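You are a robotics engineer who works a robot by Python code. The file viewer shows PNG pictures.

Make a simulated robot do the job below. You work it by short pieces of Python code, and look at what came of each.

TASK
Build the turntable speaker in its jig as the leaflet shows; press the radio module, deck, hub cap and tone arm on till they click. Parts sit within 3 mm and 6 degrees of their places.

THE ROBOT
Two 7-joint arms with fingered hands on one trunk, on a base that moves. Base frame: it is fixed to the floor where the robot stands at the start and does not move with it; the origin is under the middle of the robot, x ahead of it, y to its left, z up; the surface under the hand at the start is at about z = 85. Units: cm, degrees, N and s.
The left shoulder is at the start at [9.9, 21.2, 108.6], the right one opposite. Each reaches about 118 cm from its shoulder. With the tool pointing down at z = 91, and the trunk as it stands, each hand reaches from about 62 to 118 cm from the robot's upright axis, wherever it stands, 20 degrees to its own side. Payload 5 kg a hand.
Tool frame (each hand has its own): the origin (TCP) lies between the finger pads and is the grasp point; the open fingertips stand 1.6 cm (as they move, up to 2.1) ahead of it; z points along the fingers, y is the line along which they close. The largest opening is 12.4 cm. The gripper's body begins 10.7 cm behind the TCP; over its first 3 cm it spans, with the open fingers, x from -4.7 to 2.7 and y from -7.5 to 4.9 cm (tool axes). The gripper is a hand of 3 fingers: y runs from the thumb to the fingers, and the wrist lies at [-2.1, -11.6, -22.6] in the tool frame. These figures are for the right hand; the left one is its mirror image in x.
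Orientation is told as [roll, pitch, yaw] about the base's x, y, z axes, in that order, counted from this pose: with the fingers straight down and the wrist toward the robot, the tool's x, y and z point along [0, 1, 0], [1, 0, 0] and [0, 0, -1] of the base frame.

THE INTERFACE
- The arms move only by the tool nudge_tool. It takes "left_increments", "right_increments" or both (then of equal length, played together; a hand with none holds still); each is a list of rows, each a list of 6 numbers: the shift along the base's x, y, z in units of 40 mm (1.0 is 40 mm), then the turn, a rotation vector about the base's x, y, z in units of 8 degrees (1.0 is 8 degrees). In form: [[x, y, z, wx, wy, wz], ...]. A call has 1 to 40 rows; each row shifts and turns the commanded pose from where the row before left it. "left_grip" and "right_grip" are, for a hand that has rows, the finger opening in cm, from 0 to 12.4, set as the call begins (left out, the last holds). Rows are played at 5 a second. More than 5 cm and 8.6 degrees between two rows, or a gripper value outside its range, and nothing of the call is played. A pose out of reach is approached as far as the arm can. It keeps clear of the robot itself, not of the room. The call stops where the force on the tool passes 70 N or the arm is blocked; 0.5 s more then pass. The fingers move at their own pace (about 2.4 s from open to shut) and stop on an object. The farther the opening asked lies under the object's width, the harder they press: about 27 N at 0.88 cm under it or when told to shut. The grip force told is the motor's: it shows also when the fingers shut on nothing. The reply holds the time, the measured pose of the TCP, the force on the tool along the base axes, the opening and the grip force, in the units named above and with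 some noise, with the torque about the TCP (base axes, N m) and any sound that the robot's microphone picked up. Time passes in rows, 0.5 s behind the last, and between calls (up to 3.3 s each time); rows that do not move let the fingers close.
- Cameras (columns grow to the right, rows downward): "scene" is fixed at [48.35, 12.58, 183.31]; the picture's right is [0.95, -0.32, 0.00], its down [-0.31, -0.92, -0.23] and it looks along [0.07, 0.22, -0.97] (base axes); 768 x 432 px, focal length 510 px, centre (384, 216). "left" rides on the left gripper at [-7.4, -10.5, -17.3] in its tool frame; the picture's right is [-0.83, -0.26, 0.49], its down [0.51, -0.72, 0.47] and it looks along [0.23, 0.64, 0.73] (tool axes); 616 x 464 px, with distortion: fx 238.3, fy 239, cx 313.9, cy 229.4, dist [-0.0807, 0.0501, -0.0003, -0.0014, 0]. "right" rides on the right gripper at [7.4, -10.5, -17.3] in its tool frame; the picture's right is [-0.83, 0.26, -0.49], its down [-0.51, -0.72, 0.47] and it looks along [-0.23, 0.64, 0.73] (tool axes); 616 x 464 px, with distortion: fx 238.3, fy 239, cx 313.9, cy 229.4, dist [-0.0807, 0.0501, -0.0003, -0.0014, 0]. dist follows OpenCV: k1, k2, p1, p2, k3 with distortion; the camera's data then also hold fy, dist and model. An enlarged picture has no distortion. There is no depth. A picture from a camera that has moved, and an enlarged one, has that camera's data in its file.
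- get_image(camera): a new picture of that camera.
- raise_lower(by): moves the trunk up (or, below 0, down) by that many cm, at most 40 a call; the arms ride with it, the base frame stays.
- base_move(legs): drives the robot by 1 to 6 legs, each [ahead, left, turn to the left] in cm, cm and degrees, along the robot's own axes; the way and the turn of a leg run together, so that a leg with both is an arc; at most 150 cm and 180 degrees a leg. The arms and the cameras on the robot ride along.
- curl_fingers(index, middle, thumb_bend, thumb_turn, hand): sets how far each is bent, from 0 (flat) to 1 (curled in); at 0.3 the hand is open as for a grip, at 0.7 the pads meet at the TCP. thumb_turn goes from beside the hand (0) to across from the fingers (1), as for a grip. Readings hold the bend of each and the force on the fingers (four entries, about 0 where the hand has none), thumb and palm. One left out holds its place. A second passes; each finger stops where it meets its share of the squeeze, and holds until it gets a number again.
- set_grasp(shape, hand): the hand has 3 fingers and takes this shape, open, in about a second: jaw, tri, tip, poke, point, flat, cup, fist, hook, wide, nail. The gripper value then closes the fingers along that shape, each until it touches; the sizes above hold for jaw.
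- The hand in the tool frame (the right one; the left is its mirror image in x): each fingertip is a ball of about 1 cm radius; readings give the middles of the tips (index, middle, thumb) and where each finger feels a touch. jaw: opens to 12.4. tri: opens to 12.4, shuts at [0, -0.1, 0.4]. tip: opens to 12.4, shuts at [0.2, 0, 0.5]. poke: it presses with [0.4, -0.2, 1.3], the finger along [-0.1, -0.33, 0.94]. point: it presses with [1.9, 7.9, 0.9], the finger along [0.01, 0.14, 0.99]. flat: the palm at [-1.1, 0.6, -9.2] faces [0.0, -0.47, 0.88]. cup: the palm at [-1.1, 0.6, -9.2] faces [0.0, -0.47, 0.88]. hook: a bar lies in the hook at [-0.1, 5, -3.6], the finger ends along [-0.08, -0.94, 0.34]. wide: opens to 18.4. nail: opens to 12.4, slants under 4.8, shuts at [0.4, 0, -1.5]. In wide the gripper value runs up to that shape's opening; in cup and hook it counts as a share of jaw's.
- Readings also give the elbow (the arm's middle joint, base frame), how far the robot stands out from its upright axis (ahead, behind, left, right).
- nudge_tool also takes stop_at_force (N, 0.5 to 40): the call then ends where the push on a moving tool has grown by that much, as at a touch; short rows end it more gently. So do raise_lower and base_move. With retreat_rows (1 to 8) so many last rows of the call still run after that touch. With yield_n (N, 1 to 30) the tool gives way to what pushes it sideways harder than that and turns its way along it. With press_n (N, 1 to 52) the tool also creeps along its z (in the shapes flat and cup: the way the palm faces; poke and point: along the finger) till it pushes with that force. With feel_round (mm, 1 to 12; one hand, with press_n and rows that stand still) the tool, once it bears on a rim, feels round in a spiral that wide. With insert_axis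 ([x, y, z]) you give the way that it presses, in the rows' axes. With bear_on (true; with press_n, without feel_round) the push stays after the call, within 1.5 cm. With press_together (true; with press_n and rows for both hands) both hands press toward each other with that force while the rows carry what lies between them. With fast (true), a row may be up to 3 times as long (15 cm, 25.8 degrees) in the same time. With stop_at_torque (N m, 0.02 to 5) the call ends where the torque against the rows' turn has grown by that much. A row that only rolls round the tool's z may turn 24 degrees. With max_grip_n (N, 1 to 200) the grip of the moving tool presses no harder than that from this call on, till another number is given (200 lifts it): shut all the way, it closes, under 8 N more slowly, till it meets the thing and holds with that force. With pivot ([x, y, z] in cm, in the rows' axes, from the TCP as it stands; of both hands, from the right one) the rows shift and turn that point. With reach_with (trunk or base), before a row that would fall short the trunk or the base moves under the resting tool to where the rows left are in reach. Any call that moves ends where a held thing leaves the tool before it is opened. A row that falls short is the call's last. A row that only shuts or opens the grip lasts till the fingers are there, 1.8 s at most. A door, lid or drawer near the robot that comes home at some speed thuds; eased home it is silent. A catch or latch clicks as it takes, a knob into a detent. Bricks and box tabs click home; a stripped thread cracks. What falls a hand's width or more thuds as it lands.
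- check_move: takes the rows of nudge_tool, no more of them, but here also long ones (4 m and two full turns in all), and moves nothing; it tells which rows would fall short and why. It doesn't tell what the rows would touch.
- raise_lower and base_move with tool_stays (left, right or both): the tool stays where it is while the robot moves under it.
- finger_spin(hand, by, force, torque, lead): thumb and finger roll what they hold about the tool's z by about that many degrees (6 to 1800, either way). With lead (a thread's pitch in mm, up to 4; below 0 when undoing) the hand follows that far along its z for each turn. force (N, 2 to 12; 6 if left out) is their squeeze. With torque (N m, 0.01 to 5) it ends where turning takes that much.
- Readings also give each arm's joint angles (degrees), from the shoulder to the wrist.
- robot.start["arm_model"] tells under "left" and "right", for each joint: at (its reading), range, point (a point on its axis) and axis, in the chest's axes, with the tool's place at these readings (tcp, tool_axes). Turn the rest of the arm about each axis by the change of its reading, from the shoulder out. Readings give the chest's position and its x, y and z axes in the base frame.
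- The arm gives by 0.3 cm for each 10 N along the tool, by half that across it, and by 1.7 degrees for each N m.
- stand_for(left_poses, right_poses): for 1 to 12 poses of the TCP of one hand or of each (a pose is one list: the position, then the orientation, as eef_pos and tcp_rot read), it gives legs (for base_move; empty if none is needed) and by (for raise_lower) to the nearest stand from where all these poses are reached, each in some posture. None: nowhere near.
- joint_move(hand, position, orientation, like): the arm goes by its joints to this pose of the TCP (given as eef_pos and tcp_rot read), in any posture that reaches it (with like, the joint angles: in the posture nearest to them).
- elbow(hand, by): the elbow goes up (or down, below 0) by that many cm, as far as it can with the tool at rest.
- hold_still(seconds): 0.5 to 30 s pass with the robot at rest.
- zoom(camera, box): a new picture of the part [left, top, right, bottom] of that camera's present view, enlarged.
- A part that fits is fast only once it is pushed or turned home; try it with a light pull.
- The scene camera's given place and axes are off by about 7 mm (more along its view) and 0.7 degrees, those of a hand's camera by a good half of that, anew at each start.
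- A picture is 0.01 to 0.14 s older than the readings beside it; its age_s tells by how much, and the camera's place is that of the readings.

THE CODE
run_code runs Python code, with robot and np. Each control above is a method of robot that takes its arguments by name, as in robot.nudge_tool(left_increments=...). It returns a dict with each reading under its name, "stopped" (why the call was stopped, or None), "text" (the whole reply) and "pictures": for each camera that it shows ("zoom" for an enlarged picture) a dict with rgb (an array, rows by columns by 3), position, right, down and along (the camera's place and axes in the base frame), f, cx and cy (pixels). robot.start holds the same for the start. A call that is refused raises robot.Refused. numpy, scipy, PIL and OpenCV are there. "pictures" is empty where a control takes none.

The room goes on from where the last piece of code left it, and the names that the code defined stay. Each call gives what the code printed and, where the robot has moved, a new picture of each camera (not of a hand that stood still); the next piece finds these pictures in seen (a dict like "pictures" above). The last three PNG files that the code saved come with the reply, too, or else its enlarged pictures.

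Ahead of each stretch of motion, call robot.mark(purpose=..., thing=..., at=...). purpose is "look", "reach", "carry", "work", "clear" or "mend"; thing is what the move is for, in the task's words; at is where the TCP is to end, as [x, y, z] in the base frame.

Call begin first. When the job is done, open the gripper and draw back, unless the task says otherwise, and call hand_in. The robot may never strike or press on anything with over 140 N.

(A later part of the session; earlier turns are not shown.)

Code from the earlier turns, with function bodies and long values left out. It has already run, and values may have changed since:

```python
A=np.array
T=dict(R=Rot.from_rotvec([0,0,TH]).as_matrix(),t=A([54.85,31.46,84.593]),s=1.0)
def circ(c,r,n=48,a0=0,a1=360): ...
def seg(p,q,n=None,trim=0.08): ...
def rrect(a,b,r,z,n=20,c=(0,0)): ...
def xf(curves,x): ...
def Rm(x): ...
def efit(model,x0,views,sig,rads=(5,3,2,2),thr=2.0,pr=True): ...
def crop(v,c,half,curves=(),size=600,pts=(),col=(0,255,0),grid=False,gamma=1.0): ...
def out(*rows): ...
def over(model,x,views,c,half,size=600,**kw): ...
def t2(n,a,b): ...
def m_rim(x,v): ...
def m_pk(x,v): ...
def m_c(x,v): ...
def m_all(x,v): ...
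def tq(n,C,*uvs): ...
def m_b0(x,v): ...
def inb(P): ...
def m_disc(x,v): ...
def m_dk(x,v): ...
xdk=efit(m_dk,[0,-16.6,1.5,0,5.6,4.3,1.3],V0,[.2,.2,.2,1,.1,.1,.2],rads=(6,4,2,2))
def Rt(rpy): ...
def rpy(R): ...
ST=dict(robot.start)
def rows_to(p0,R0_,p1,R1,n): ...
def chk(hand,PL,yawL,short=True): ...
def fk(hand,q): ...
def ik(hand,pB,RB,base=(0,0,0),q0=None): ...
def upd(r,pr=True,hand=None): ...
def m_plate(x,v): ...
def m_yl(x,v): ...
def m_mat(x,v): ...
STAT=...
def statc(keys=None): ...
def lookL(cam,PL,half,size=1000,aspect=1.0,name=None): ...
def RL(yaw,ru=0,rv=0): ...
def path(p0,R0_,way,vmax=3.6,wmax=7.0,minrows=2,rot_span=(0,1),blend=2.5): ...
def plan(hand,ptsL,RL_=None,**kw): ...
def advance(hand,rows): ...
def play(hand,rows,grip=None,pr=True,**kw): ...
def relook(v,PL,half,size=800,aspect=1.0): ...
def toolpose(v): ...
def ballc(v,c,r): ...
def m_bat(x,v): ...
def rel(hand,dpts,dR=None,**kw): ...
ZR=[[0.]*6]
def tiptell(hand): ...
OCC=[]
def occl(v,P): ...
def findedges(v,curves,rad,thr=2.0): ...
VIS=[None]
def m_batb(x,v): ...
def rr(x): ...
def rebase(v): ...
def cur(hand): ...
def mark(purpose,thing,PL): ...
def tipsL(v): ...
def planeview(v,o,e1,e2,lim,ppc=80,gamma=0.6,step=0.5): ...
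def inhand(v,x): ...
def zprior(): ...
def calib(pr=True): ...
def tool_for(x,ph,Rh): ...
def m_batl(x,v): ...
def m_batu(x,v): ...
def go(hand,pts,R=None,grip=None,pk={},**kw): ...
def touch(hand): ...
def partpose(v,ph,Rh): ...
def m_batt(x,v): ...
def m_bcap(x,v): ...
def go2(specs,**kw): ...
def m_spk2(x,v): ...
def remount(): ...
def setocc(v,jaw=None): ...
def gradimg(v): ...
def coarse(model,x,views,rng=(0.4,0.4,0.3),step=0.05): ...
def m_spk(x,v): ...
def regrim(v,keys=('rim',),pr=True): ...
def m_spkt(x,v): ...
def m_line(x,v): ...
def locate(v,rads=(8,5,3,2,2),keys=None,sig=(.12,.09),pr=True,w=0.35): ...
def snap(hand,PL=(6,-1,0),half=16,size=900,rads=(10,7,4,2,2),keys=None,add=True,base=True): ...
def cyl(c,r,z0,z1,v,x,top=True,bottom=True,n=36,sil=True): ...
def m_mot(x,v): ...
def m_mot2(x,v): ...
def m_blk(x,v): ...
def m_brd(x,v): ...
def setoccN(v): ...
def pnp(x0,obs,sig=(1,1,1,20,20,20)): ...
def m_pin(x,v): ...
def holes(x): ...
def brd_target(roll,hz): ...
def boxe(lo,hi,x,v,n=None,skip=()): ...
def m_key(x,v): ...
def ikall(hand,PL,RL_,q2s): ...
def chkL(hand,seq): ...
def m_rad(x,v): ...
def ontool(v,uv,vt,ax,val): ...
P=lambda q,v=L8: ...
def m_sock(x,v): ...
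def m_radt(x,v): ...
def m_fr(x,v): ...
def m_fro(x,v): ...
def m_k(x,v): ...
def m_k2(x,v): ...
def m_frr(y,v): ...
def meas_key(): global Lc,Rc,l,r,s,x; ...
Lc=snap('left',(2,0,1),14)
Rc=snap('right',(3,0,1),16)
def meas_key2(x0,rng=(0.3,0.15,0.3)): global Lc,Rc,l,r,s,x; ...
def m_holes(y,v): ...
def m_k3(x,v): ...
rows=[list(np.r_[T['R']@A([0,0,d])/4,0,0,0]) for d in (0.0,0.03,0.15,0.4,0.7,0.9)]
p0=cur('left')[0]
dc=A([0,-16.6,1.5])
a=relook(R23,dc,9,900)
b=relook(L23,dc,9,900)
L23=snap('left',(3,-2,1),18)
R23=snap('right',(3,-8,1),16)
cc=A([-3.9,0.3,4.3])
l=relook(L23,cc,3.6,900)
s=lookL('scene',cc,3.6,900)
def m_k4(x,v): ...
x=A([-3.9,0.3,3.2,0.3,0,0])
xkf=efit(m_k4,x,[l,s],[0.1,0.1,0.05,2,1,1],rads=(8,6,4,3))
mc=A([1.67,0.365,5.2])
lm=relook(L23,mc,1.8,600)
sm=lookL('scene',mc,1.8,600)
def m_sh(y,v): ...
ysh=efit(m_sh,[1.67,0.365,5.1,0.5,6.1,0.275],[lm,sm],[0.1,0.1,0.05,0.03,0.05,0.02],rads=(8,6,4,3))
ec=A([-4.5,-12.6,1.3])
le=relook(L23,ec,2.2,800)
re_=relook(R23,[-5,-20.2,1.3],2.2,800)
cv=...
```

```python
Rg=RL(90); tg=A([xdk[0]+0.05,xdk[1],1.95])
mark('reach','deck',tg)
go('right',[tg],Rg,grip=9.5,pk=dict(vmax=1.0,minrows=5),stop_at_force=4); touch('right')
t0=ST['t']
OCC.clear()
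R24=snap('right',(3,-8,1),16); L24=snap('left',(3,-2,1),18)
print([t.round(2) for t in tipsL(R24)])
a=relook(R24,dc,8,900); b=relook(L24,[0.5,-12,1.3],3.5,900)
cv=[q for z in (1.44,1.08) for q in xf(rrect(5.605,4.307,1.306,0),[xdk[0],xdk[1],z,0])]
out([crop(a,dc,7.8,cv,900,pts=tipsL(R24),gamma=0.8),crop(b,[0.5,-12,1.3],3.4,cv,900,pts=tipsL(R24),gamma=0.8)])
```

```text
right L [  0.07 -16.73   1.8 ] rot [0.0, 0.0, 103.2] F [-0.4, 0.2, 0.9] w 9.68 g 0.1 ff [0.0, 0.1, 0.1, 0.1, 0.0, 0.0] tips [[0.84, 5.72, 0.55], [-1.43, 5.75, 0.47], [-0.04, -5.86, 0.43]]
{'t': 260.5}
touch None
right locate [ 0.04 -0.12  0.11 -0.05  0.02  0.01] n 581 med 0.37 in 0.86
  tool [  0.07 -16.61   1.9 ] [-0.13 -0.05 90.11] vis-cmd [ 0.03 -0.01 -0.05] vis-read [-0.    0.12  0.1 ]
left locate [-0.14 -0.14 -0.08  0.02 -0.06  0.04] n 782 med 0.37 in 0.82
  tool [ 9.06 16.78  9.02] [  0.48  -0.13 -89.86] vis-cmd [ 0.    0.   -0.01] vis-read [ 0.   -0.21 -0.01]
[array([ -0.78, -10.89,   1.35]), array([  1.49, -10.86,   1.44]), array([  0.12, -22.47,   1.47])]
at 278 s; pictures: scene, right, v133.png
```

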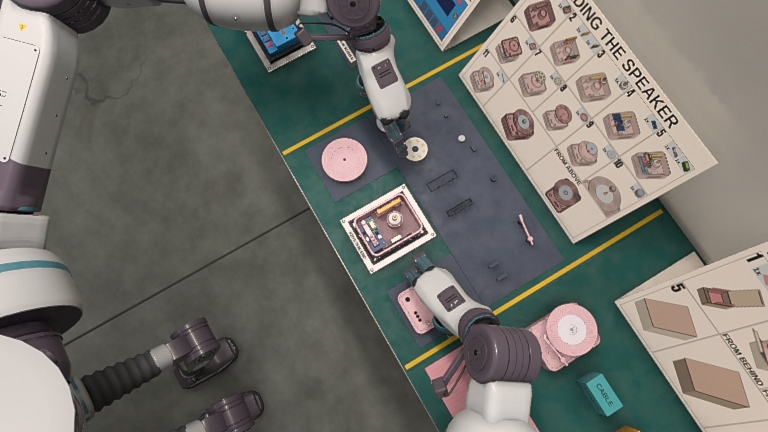

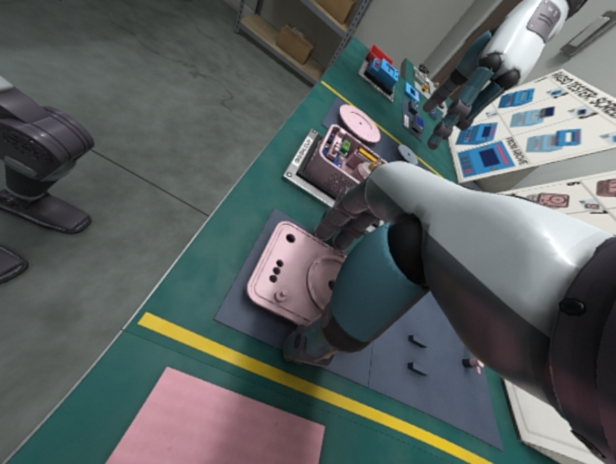

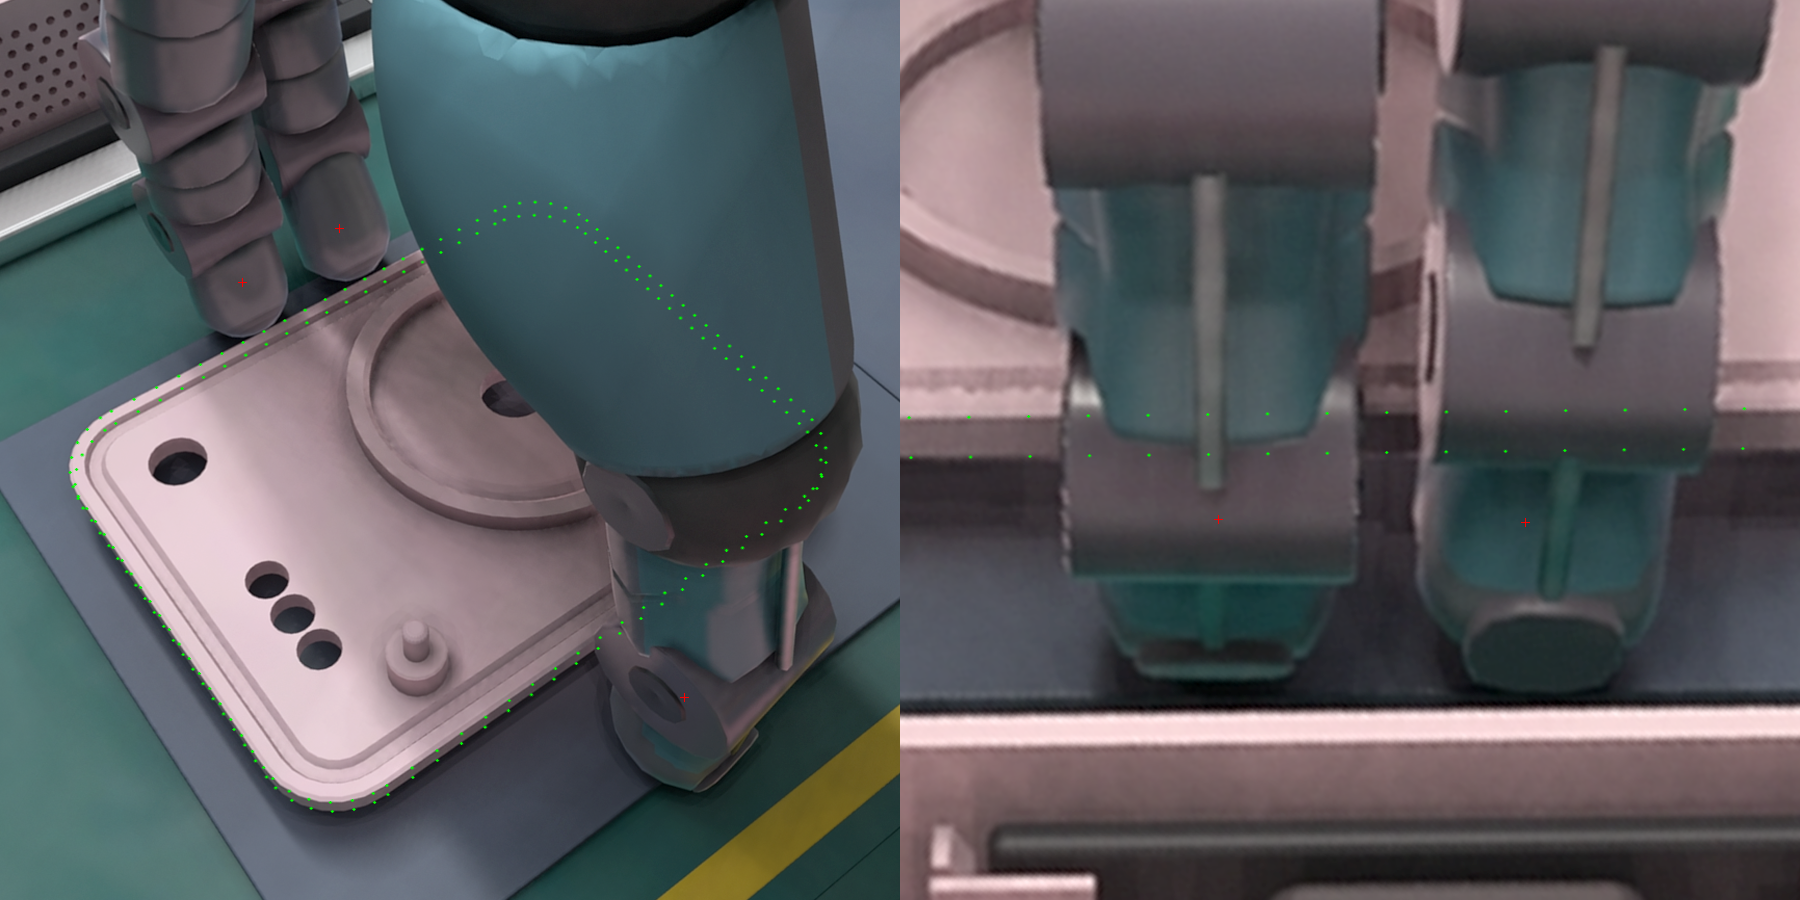

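```python
play('right',rel('right',[[0,0,-0.05]],minrows=2)+ZR*3,grip=0,max_grip_n=8); touch('right')
upd(robot.set_grasp(shape='jaw',hand='left'),hand='left')
OCC.clear()
R25=snap('right',(3,-8,1),16); L25=snap('left',(3,-2,1),18)
print([t.round(2) for t in tipsL(R25)])
dk_h=A([[-3.889,2.584,0.504]]+[[-3.884,-0.339-0.776*i,0.355] for i in range(3)]+[[1.694,0.374,0.586]])
def m_deck(x,v):
    "origin: centre of the top face"
    R=Rm(VIS[0]); cam=(v['p']-A(VIS[0][:3]))@R; o=[]
    P=np.vstack(rrect(5.605,4.307,1.306,0))
    for q in rrect(5.605,4.307,1.306,0):
        c_=q.mean(0); n_=c_-np.clip(c_,[-4.3,-3.0,0],[4.3,3.0,0]); n_/=np.linalg.norm(n_)
        if (cam-c_)@n_>1.0: o+=[q+[0,0,-0.40],q+[0,0,-0.05]]
        else: o.append(q+[0,0,-0.04])
    o+=[circ([a_,b_,0],r_,20) for a_,b_,r_ in dk_h]
    return xf(o,x)
a=relook(R25,dc,8,900); b=relook(L25,dc,7,900); s=lookL('scene',dc,8,900)
x=A([xdk[0],xdk[1],1.485,0,0,0]); VIS[0]=x; setocc(R25)
x=efit(m_deck,x,[a,b,s],[0.2,0.2,0.1,2,2,2],rads=(8,6,4,3)); VIS[0]=x
out([crop(a,dc,7.8,m_deck(x,a),900,gamma=0.9),crop(b,dc,6.8,m_deck(x,b),900,gamma=0.9)])
```

```text
right L [ -0.07 -16.6    1.82] rot [0.0, 0.0, 103.2] F [0.0, -0.6, 0.6] w 7.97 g 8.0 ff [5.1, 2.3, 0.1, 0.1, 7.4, 0.0] tips [[0.91, 4.84, 0.57], [-1.51, 4.91, 0.53], [0.06, -5.32, 0.45]]
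{'t': 282.3}
touch [[0.95, 4.12, 0.49], [-1.46, 4.02, 0.48], [-0.01, -4.54, 0.33]]
left L [ 9.05 16.98  9.03] rot [0.3, -0.1, -76.8] F [0.4, 0.5, 0.7] w 11.59 g 0.0 ff [0.0, 0.0, 0.0, 0.0, 0.0, 0.0] tips [[-0.75, 7.05, 0.35], [1.49, 6.66, 0.5], [-0.01, -7.16, 0.18]]
{'t': 283.3}
right locate [ 0.03  0.03  0.04 -0.01  0.02 -0.08] n 541 med 0.41 in 0.8
  tool [  0.06 -16.61   2.  ] [-0.17 -0.02 90.1 ] vis-cmd [-0.01  0.01  0.15] vis-read [ 0.13 -0.    0.17]
left locate [-0.13 -0.15 -0.05  0.06 -0.06  0.02] n 759 med 0.4 in 0.73
  tool [ 9.06 16.78  9.04] [  0.48  -0.08 -89.88] vis-cmd [0.   0.   0.02] vis-read [ 0.01 -0.21  0.  ]
[array([ -0.86, -11.77,   1.43]), array([  1.56, -11.69,   1.48]), array([  0.01, -21.93,   1.55])]
[ -0.019 -16.803   1.506   0.     -0.452  -0.137] | n [173, 153, 154] of [250, 236, 230] med 0.49 sd [0.002 0.003 0.003 0.043 0.044 0.039]
at 305 s; pictures: scene, right, left, v134.png
```

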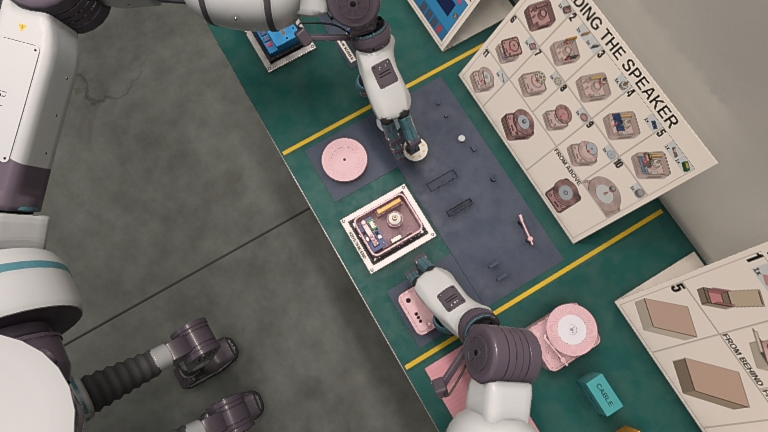

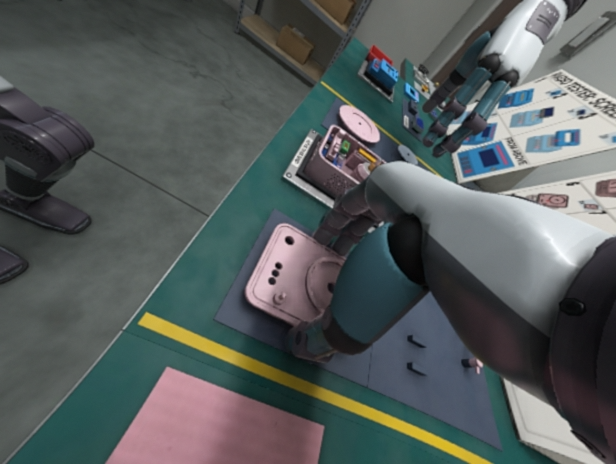

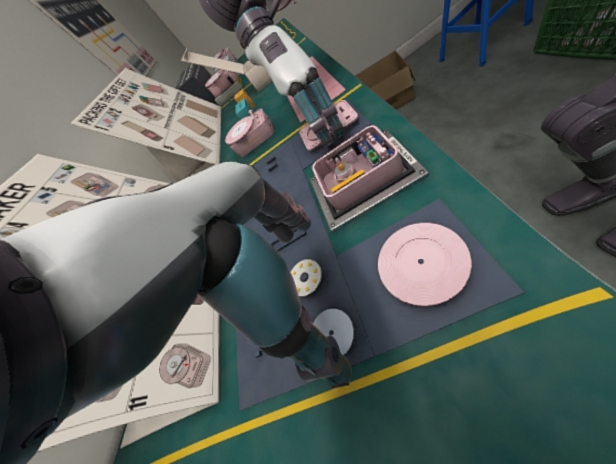

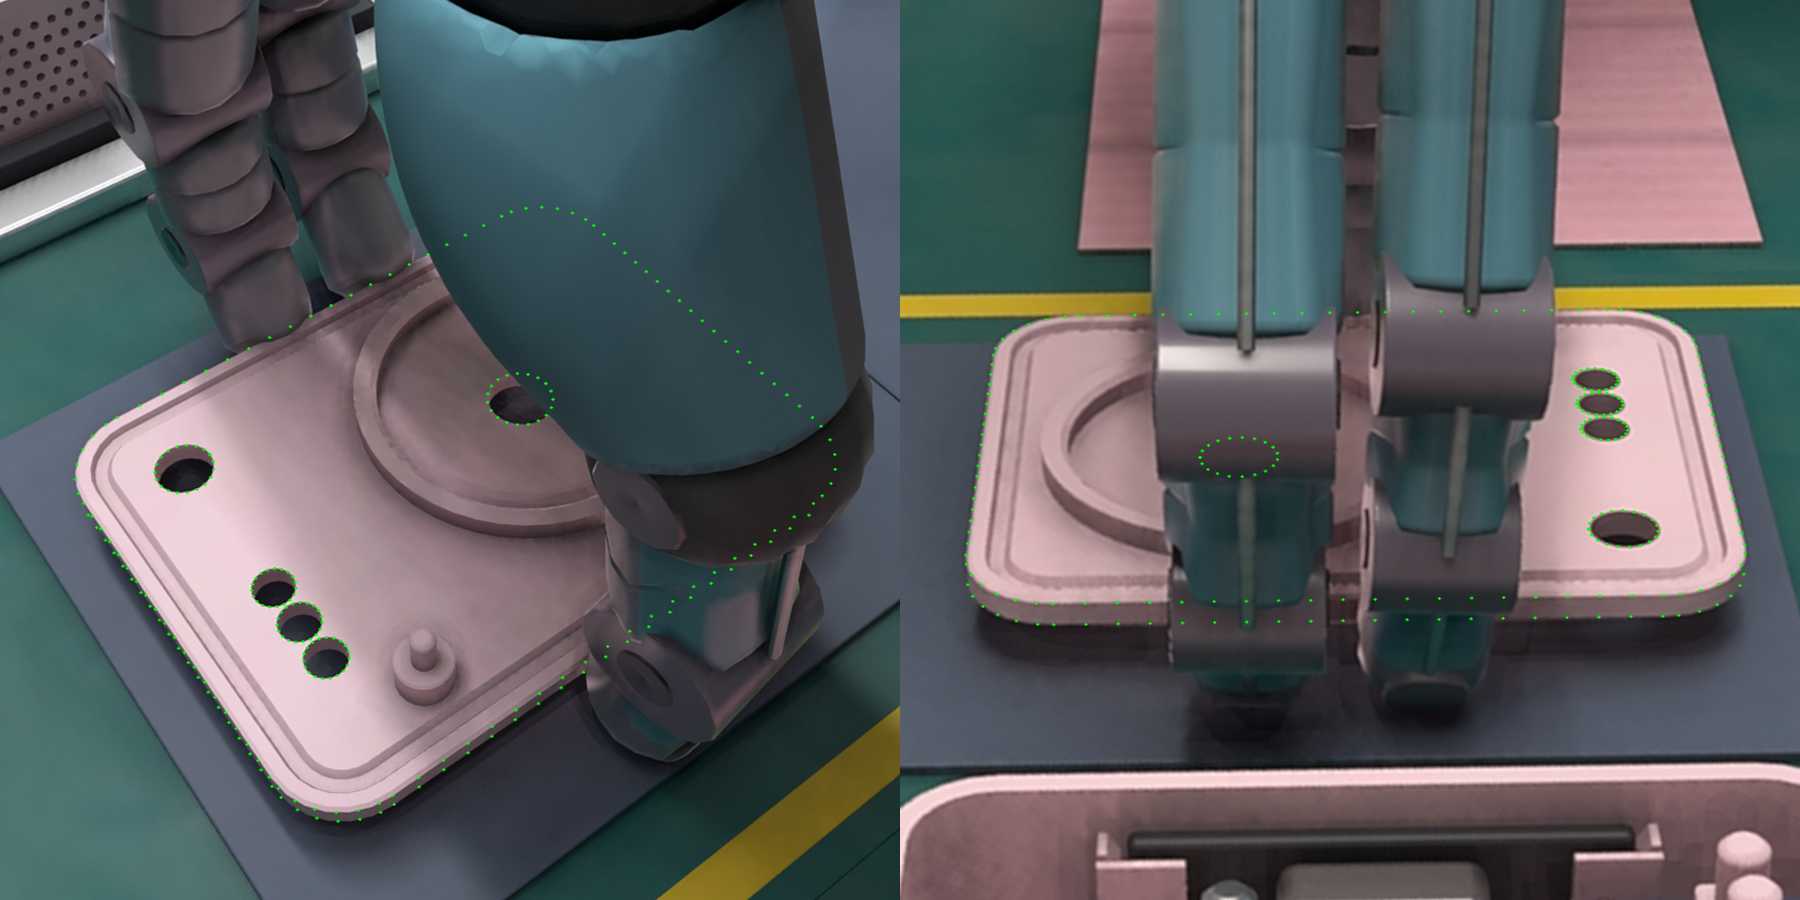

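```python
STAT.pop('deck',None)
mark('carry','deck',[0.07,0.2,4.9])
rows=rel('right',[[0,0,1.6]],vmax=0.7,minrows=4)
r_=upd(robot.nudge_tool(right_increments=rows,left_increments=ZR*len(rows),left_grip=6.0)); advance('right',rows); touch('right')
OCC.clear()
R26=snap('right',(3,-6,1),16); L26=snap('left',(3,-2,1),18)
dc=A([0,-16.8,3.0])
a=relook(R26,dc,8,900); b=relook(L26,dc,7,900); s=lookL('scene',dc,8,900)
def m_deck(x,v):
    "origin: centre of the top face"
    R=Rm(VIS[0]); cam=(v['p']-A(VIS[0][:3]))@R; o=[]
    for q in rrect(5.605,4.307,1.306,0):
        c_=q.mean(0); n_=c_-np.clip(c_,[-4.3,-3.0,0],[4.3,3.0,0]); n_/=np.linalg.norm(n_)
        if (cam-c_)@n_>1.0: o+=[q+[0,0,-0.40],q+[0,0,-0.05]]
        else: o.append(q+[0,0,-0.04])
    o+=[circ([a_,b_,0],r_,20) for a_,b_,r_ in dk_h[:4]]
    return xf(o,x)
x=x+[0,0,1.6,0,0,0]; VIS[0]=x; setocc(R26)
x=coarse(m_deck,x,[a,b,s],(0.2,0.2,0.3))
x=efit(m_deck,x,[a,b,s],[0.2,0.2,0.2,2,3,3],rads=(10,8,6,4,3)); VIS[0]=x
print(inhand(R26,x)[0])
out([crop(a,dc,7.8,m_deck(x,a),900,gamma=0.9),crop(b,dc,6.8,m_deck(x,b),900,gamma=0.7)])
```

```text
left L [ 9.06 17.    9.01] rot [0.3, -0.1, -76.8] F [-0.1, 0.2, -0.2] w 6.56 g 3.6 ff [0.0, 0.0, 0.0, 0.0, 0.0, 0.1] tips [[-0.75, 4.09, 0.54], [1.56, 4.22, 0.53], [-0.03, -4.3, 0.27]]
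right L [  0.06 -16.58   3.45] rot [0.0, 0.0, 103.2] F [-0.1, 0.6, -0.8] w 7.97 g 8.2 ff [5.1, 2.3, 0.0, 0.0, 7.5, 0.0] tips [[0.91, 4.84, 0.57], [-1.51, 4.91, 0.53], [0.06, -5.32, 0.45]]
{'t': 306.1}
touch [[0.9, 4.1, 0.56], [-1.51, 4.11, 0.57], [0.02, -4.51, 0.36]]
right locate [ 0.    0.08  0.05  0.01 -0.02 -0.02] n 466 med 0.48 in 0.79
  tool [  0.05 -16.47   3.5 ] [-0.11 -0.05 90.09] vis-cmd [-0.01  0.14 -0.1 ] vis-read [-0.01  0.12  0.05]
left locate [-0.07 -0.14 -0.06  0.02  0.01 -0.05] n 583 med 0.35 in 0.8
  tool [ 9.08 16.78  9.  ] [  0.41  -0.12 -89.95] vis-cmd [ 0.03  0.01 -0.03] vis-read [ 0.03 -0.22 -0.01]
[ -0.034 -16.673   3.022  -0.112  -0.557  -0.632] | n [165, 151, 152] of [230, 216, 210] med 0.7 sd [0.002 0.003 0.003 0.053 0.042 0.043]
[ 0.088 -0.208  0.479]
at 306 s; pictures: scene, right, left, v135.png
```

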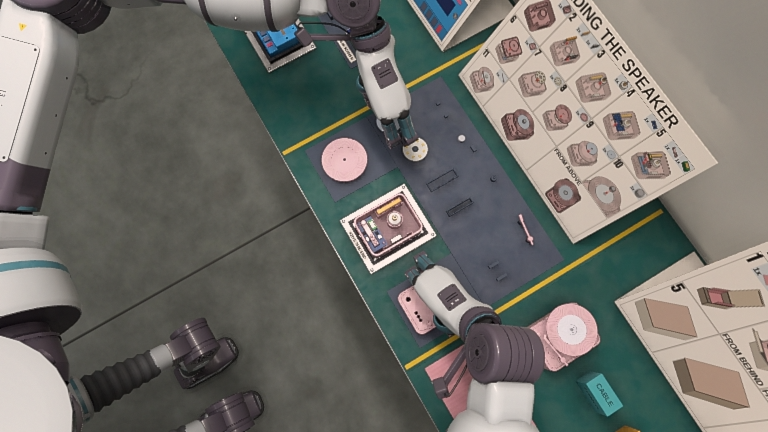

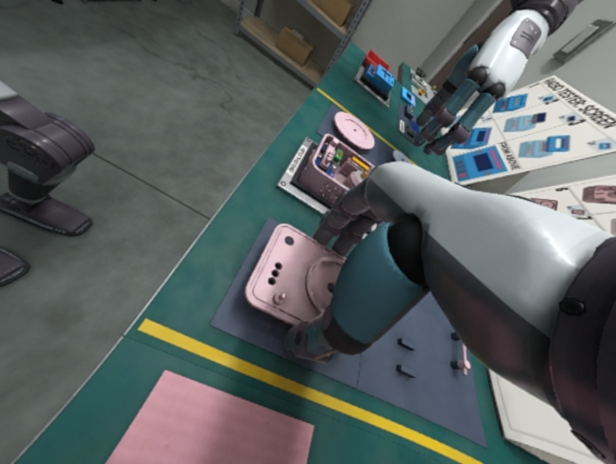

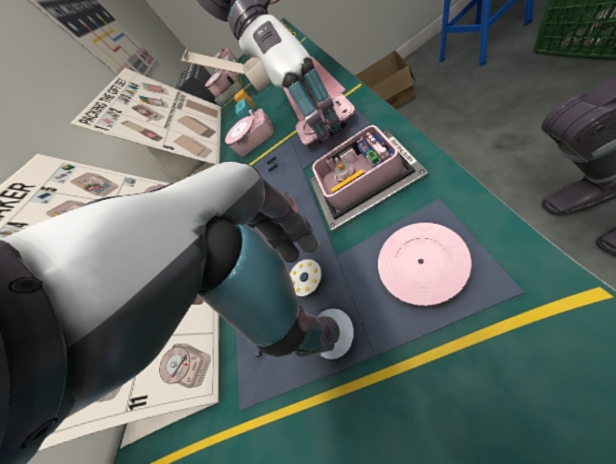

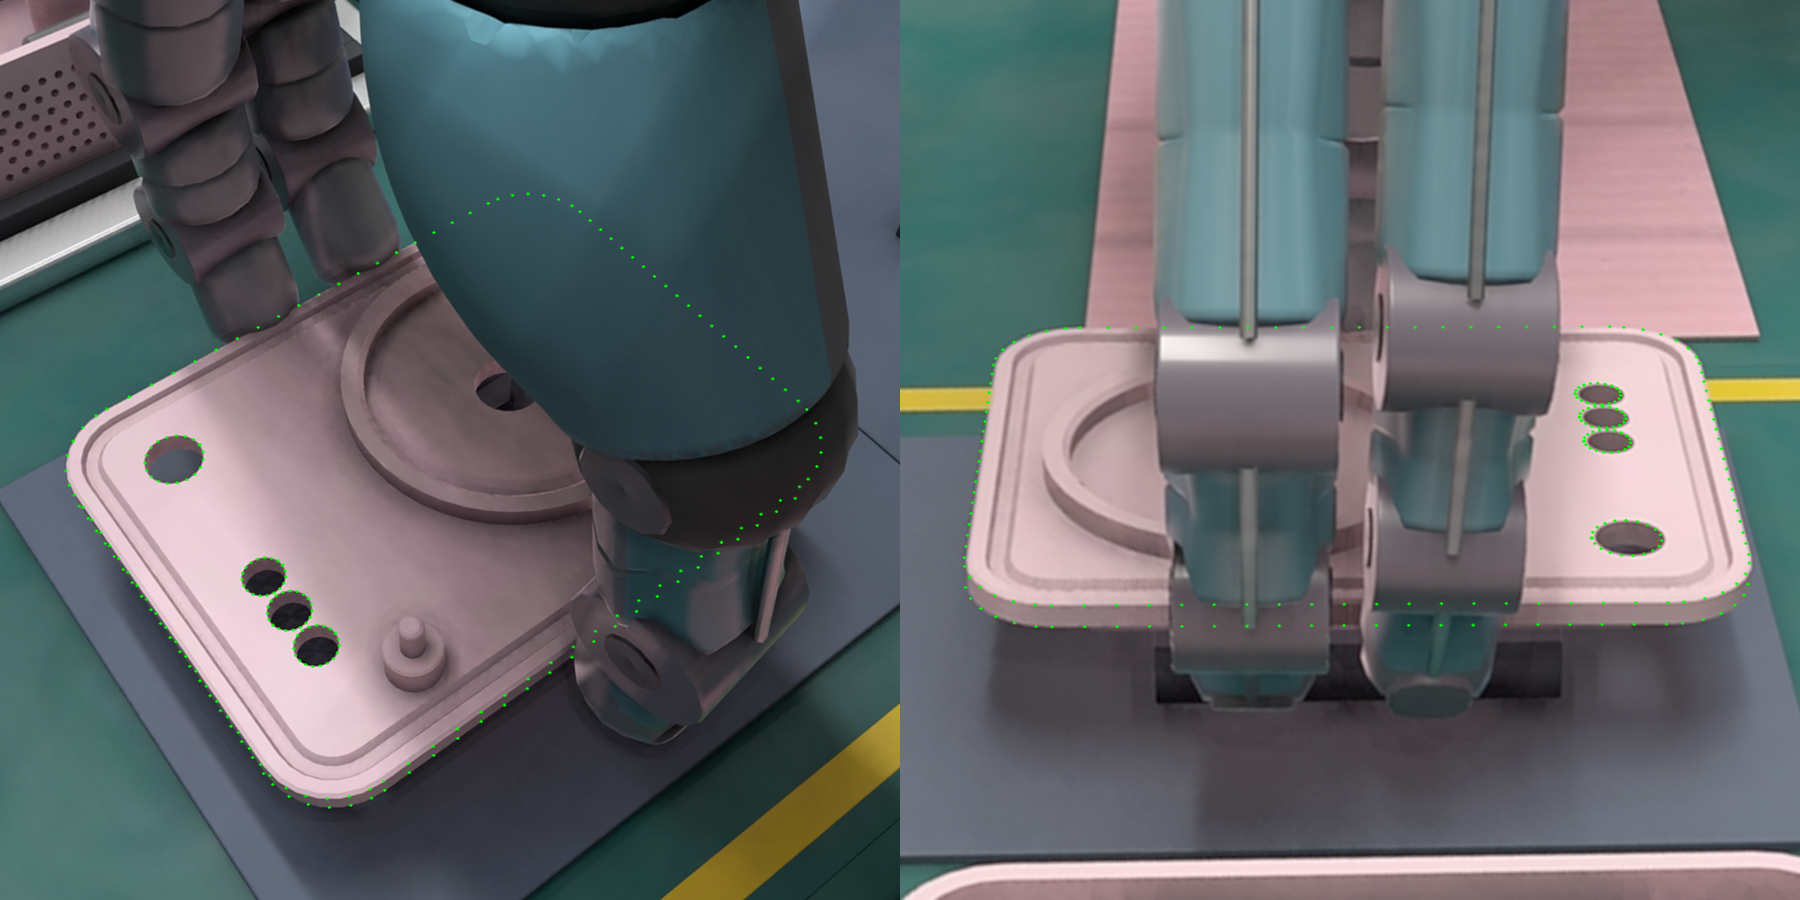

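```python
ph,Rh=inhand(R26,x)
xt=A([-0.013,0.0,6.95,0,0,0])
tg,Rg=tool_for(xt,ph,Rh); print(tg,rpy(Rg))
p0=cur('right')[0]
mark('carry','deck',tg-[0,0,2.2])
r_=go('right',[p0+[0,0.8,5.0],tg+[0,-6,1.6],tg+[0,0,1.5],tg],Rg,pk=dict(vmax=2.2,minrows=12,blend=2.5)); touch('right')
def meas_deck(keys=None,half=7.5):
    global a,b,s,x,Lc,Rc
    OCC.clear()
    Rc=snap('right',(0,0,1),16,keys=keys); Lc=snap('left',(3,-2,1),18,keys=keys)
    x=partpose(Rc,ph,Rh); print(x); VIS[0]=x; dc=A([0,0,x[2]-1.0])
    a=relook(Rc,dc,8.5,1000); b=relook(Lc,dc,7.5,1000); s=lookL('scene',dc,8,1000)
    setocc(Rc)
    x=efit(m_deck,x,[a,b,s],[0.2,0.2,0.2,2,3,3],rads=(10,8,6,4,3)); VIS[0]=x
    rim=xf(rrect(5.60,4.305,1.3,0),[-0.013,0,4.32,0])
    out([crop(a,dc,8.3,m_deck(x,a),950,gamma=0.9),crop(b,dc,7.3,m_deck(x,b),950,gamma=0.8)],[crop(s,dc,7.8,m_deck(x,s),900,gamma=0.9)])
KEYS=[k for k in STAT if k not in ('rim','bat')]
meas_deck(KEYS)
```

```text
[0.079 0.204 7.43 ] [ 0.517 -0.603 90.198]
right L [ 0.02 -0.01  7.5 ] rot [0.6, -0.7, 103.0] F [0.2, 0.1, -1.1] w 7.97 g 8.6 ff [5.2, 2.3, 0.0, 0.0, 7.5, 0.0] tips [[0.91, 4.84, 0.57], [-1.51, 4.91, 0.53], [0.06, -5.32, 0.45]]
{'t': 309.2}
touch [[0.92, 4.05, 0.52], [-1.48, 4.09, 0.48], [0.01, -4.49, 0.43]]
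right locate [ 0.08 -0.02 -0.    0.03  0.02  0.  ] n 356 med 0.23 in 0.88
  tool [0.11 0.09 7.51] [ 0.72 -0.67 90.1 ] vis-cmd [ 0.04 -0.11  0.08] vis-read [0.1  0.1  0.01]
left locate [-0.07 -0.17 -0.06  0.03  0.06  0.06] n 285 med 0.37 in 0.68
  tool [ 9.08 16.73  9.02] [  0.36  -0.1  -89.85] vis-cmd [-0.   -0.06  0.02] vis-read [ 0.04 -0.24 -0.02]
[ 0.021 -0.11   7.03  -0.096  0.063  0.204]
[ 0.028 -0.129  7.071 -0.044  0.154  0.174] | n [168, 126, 158] of [230, 216, 230] med 0.57 sd [0.002 0.003 0.003 0.045 0.048 0.043]
at 309 s; pictures: scene, right, left, v136.png, v137.png
```

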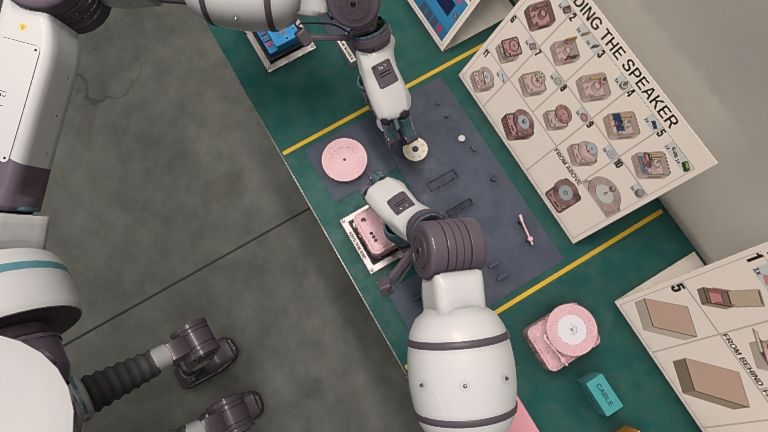

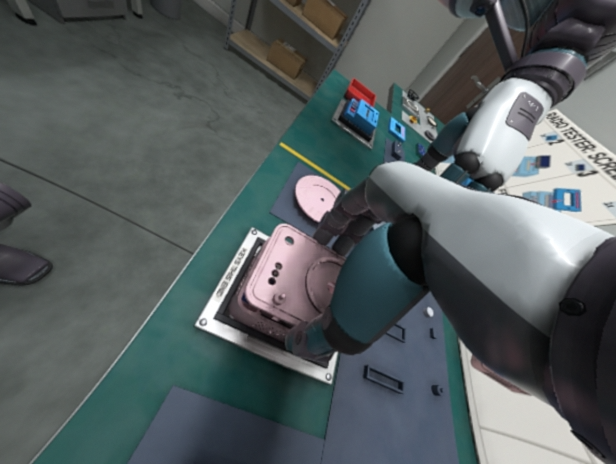

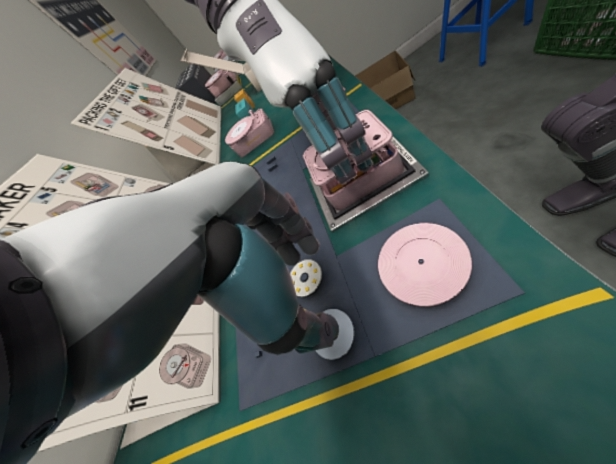

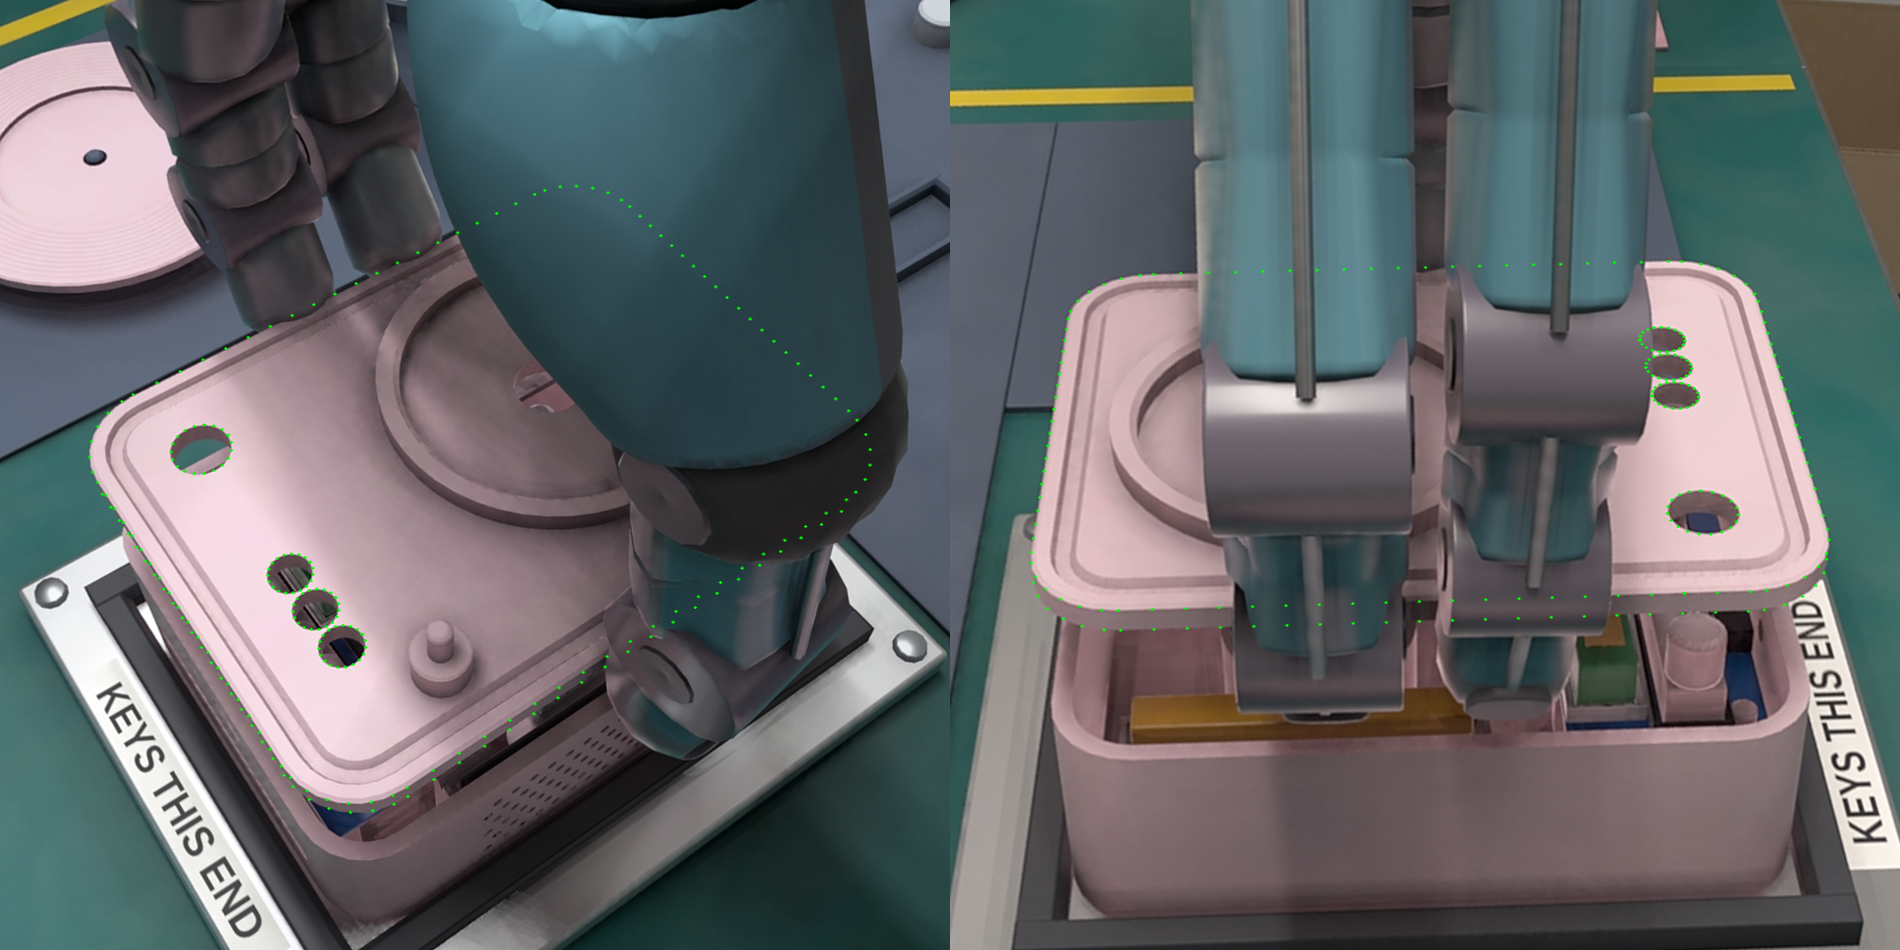

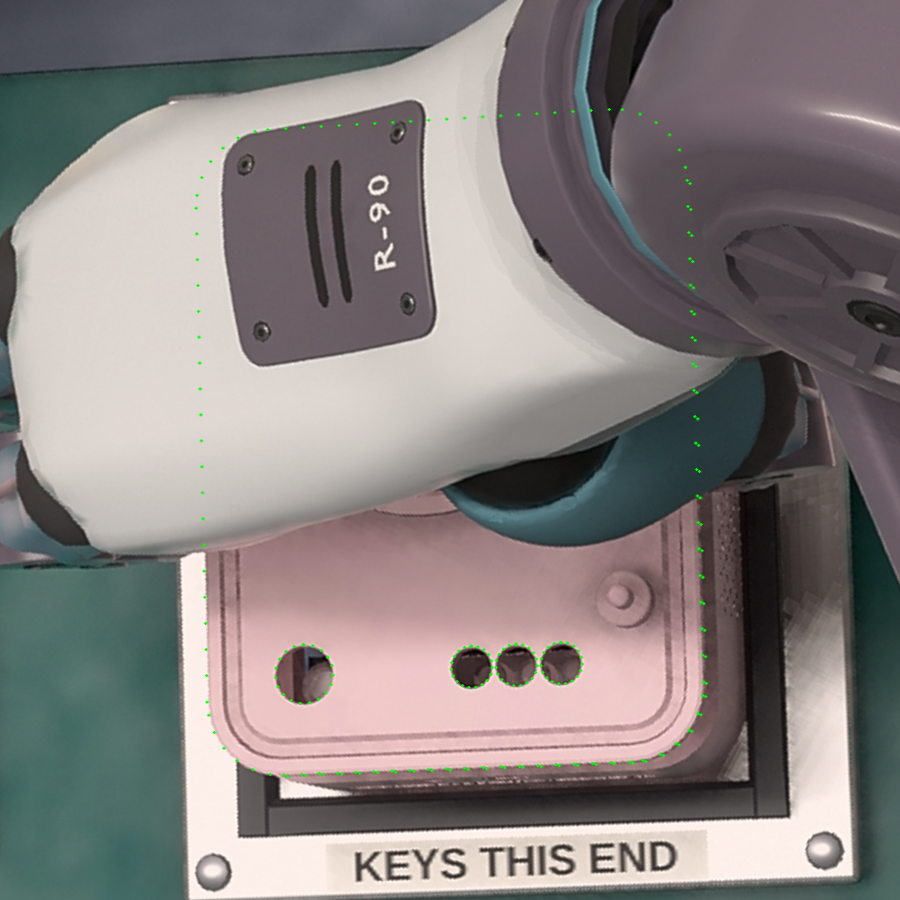

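```python
ph,Rh=inhand(Rc,x)
xt=A([-0.013,0.0,5.6,0,0,0])
tg,Rg=tool_for(xt,ph,Rh)
go('right',[tg+[0,0,1.1],tg],Rg,pk=dict(vmax=0.5,minrows=4,blend=0.2,rot_span=(0,0.4)),stop_at_force=3); touch('right')
meas_deck(KEYS)
```

```text
right L [-0.03  0.25  5.76] rot [0.6, -0.7, 103.0] F [-0.1, 0.3, -0.9] w 7.97 g 7.7 ff [5.2, 2.4, 0.0, 0.0, 7.6, 0.0] tips [[0.91, 4.84, 0.57], [-1.51, 4.91, 0.53], [0.06, -5.32, 0.45]]
{'t': 310.4}
touch [[0.81, 4.09, 0.54], [-1.49, 4.06, 0.52], [0.0, -4.4, 0.42]]
right locate [ 0.    0.04  0.04 -0.06 -0.04  0.03] n 335 med 0.45 in 0.81
  tool [-0.03  0.36  5.92] [ 0.59 -0.59 90.13] vis-cmd [-0.11  0.14 -0.12] vis-read [-0.    0.11  0.16]
left locate [-0.07 -0.18 -0.08  0.02  0.07  0.06] n 336 med 0.45 in 0.64
  tool [ 9.09 16.74  8.99] [  0.34  -0.12 -89.84] vis-cmd [ 0.    0.02 -0.04] vis-read [ 0.03 -0.25 -0.04]
[-0.12   0.136  5.48  -0.018  0.083  0.042]
[-0.126  0.013  5.531  0.07   0.341  0.178] | n [135, 140, 160] of [230, 216, 230] med 0.75 sd [0.002 0.004 0.003 0.049 0.052 0.047]
at 310 s; pictures: scene, right, v138.png, v139.png
```

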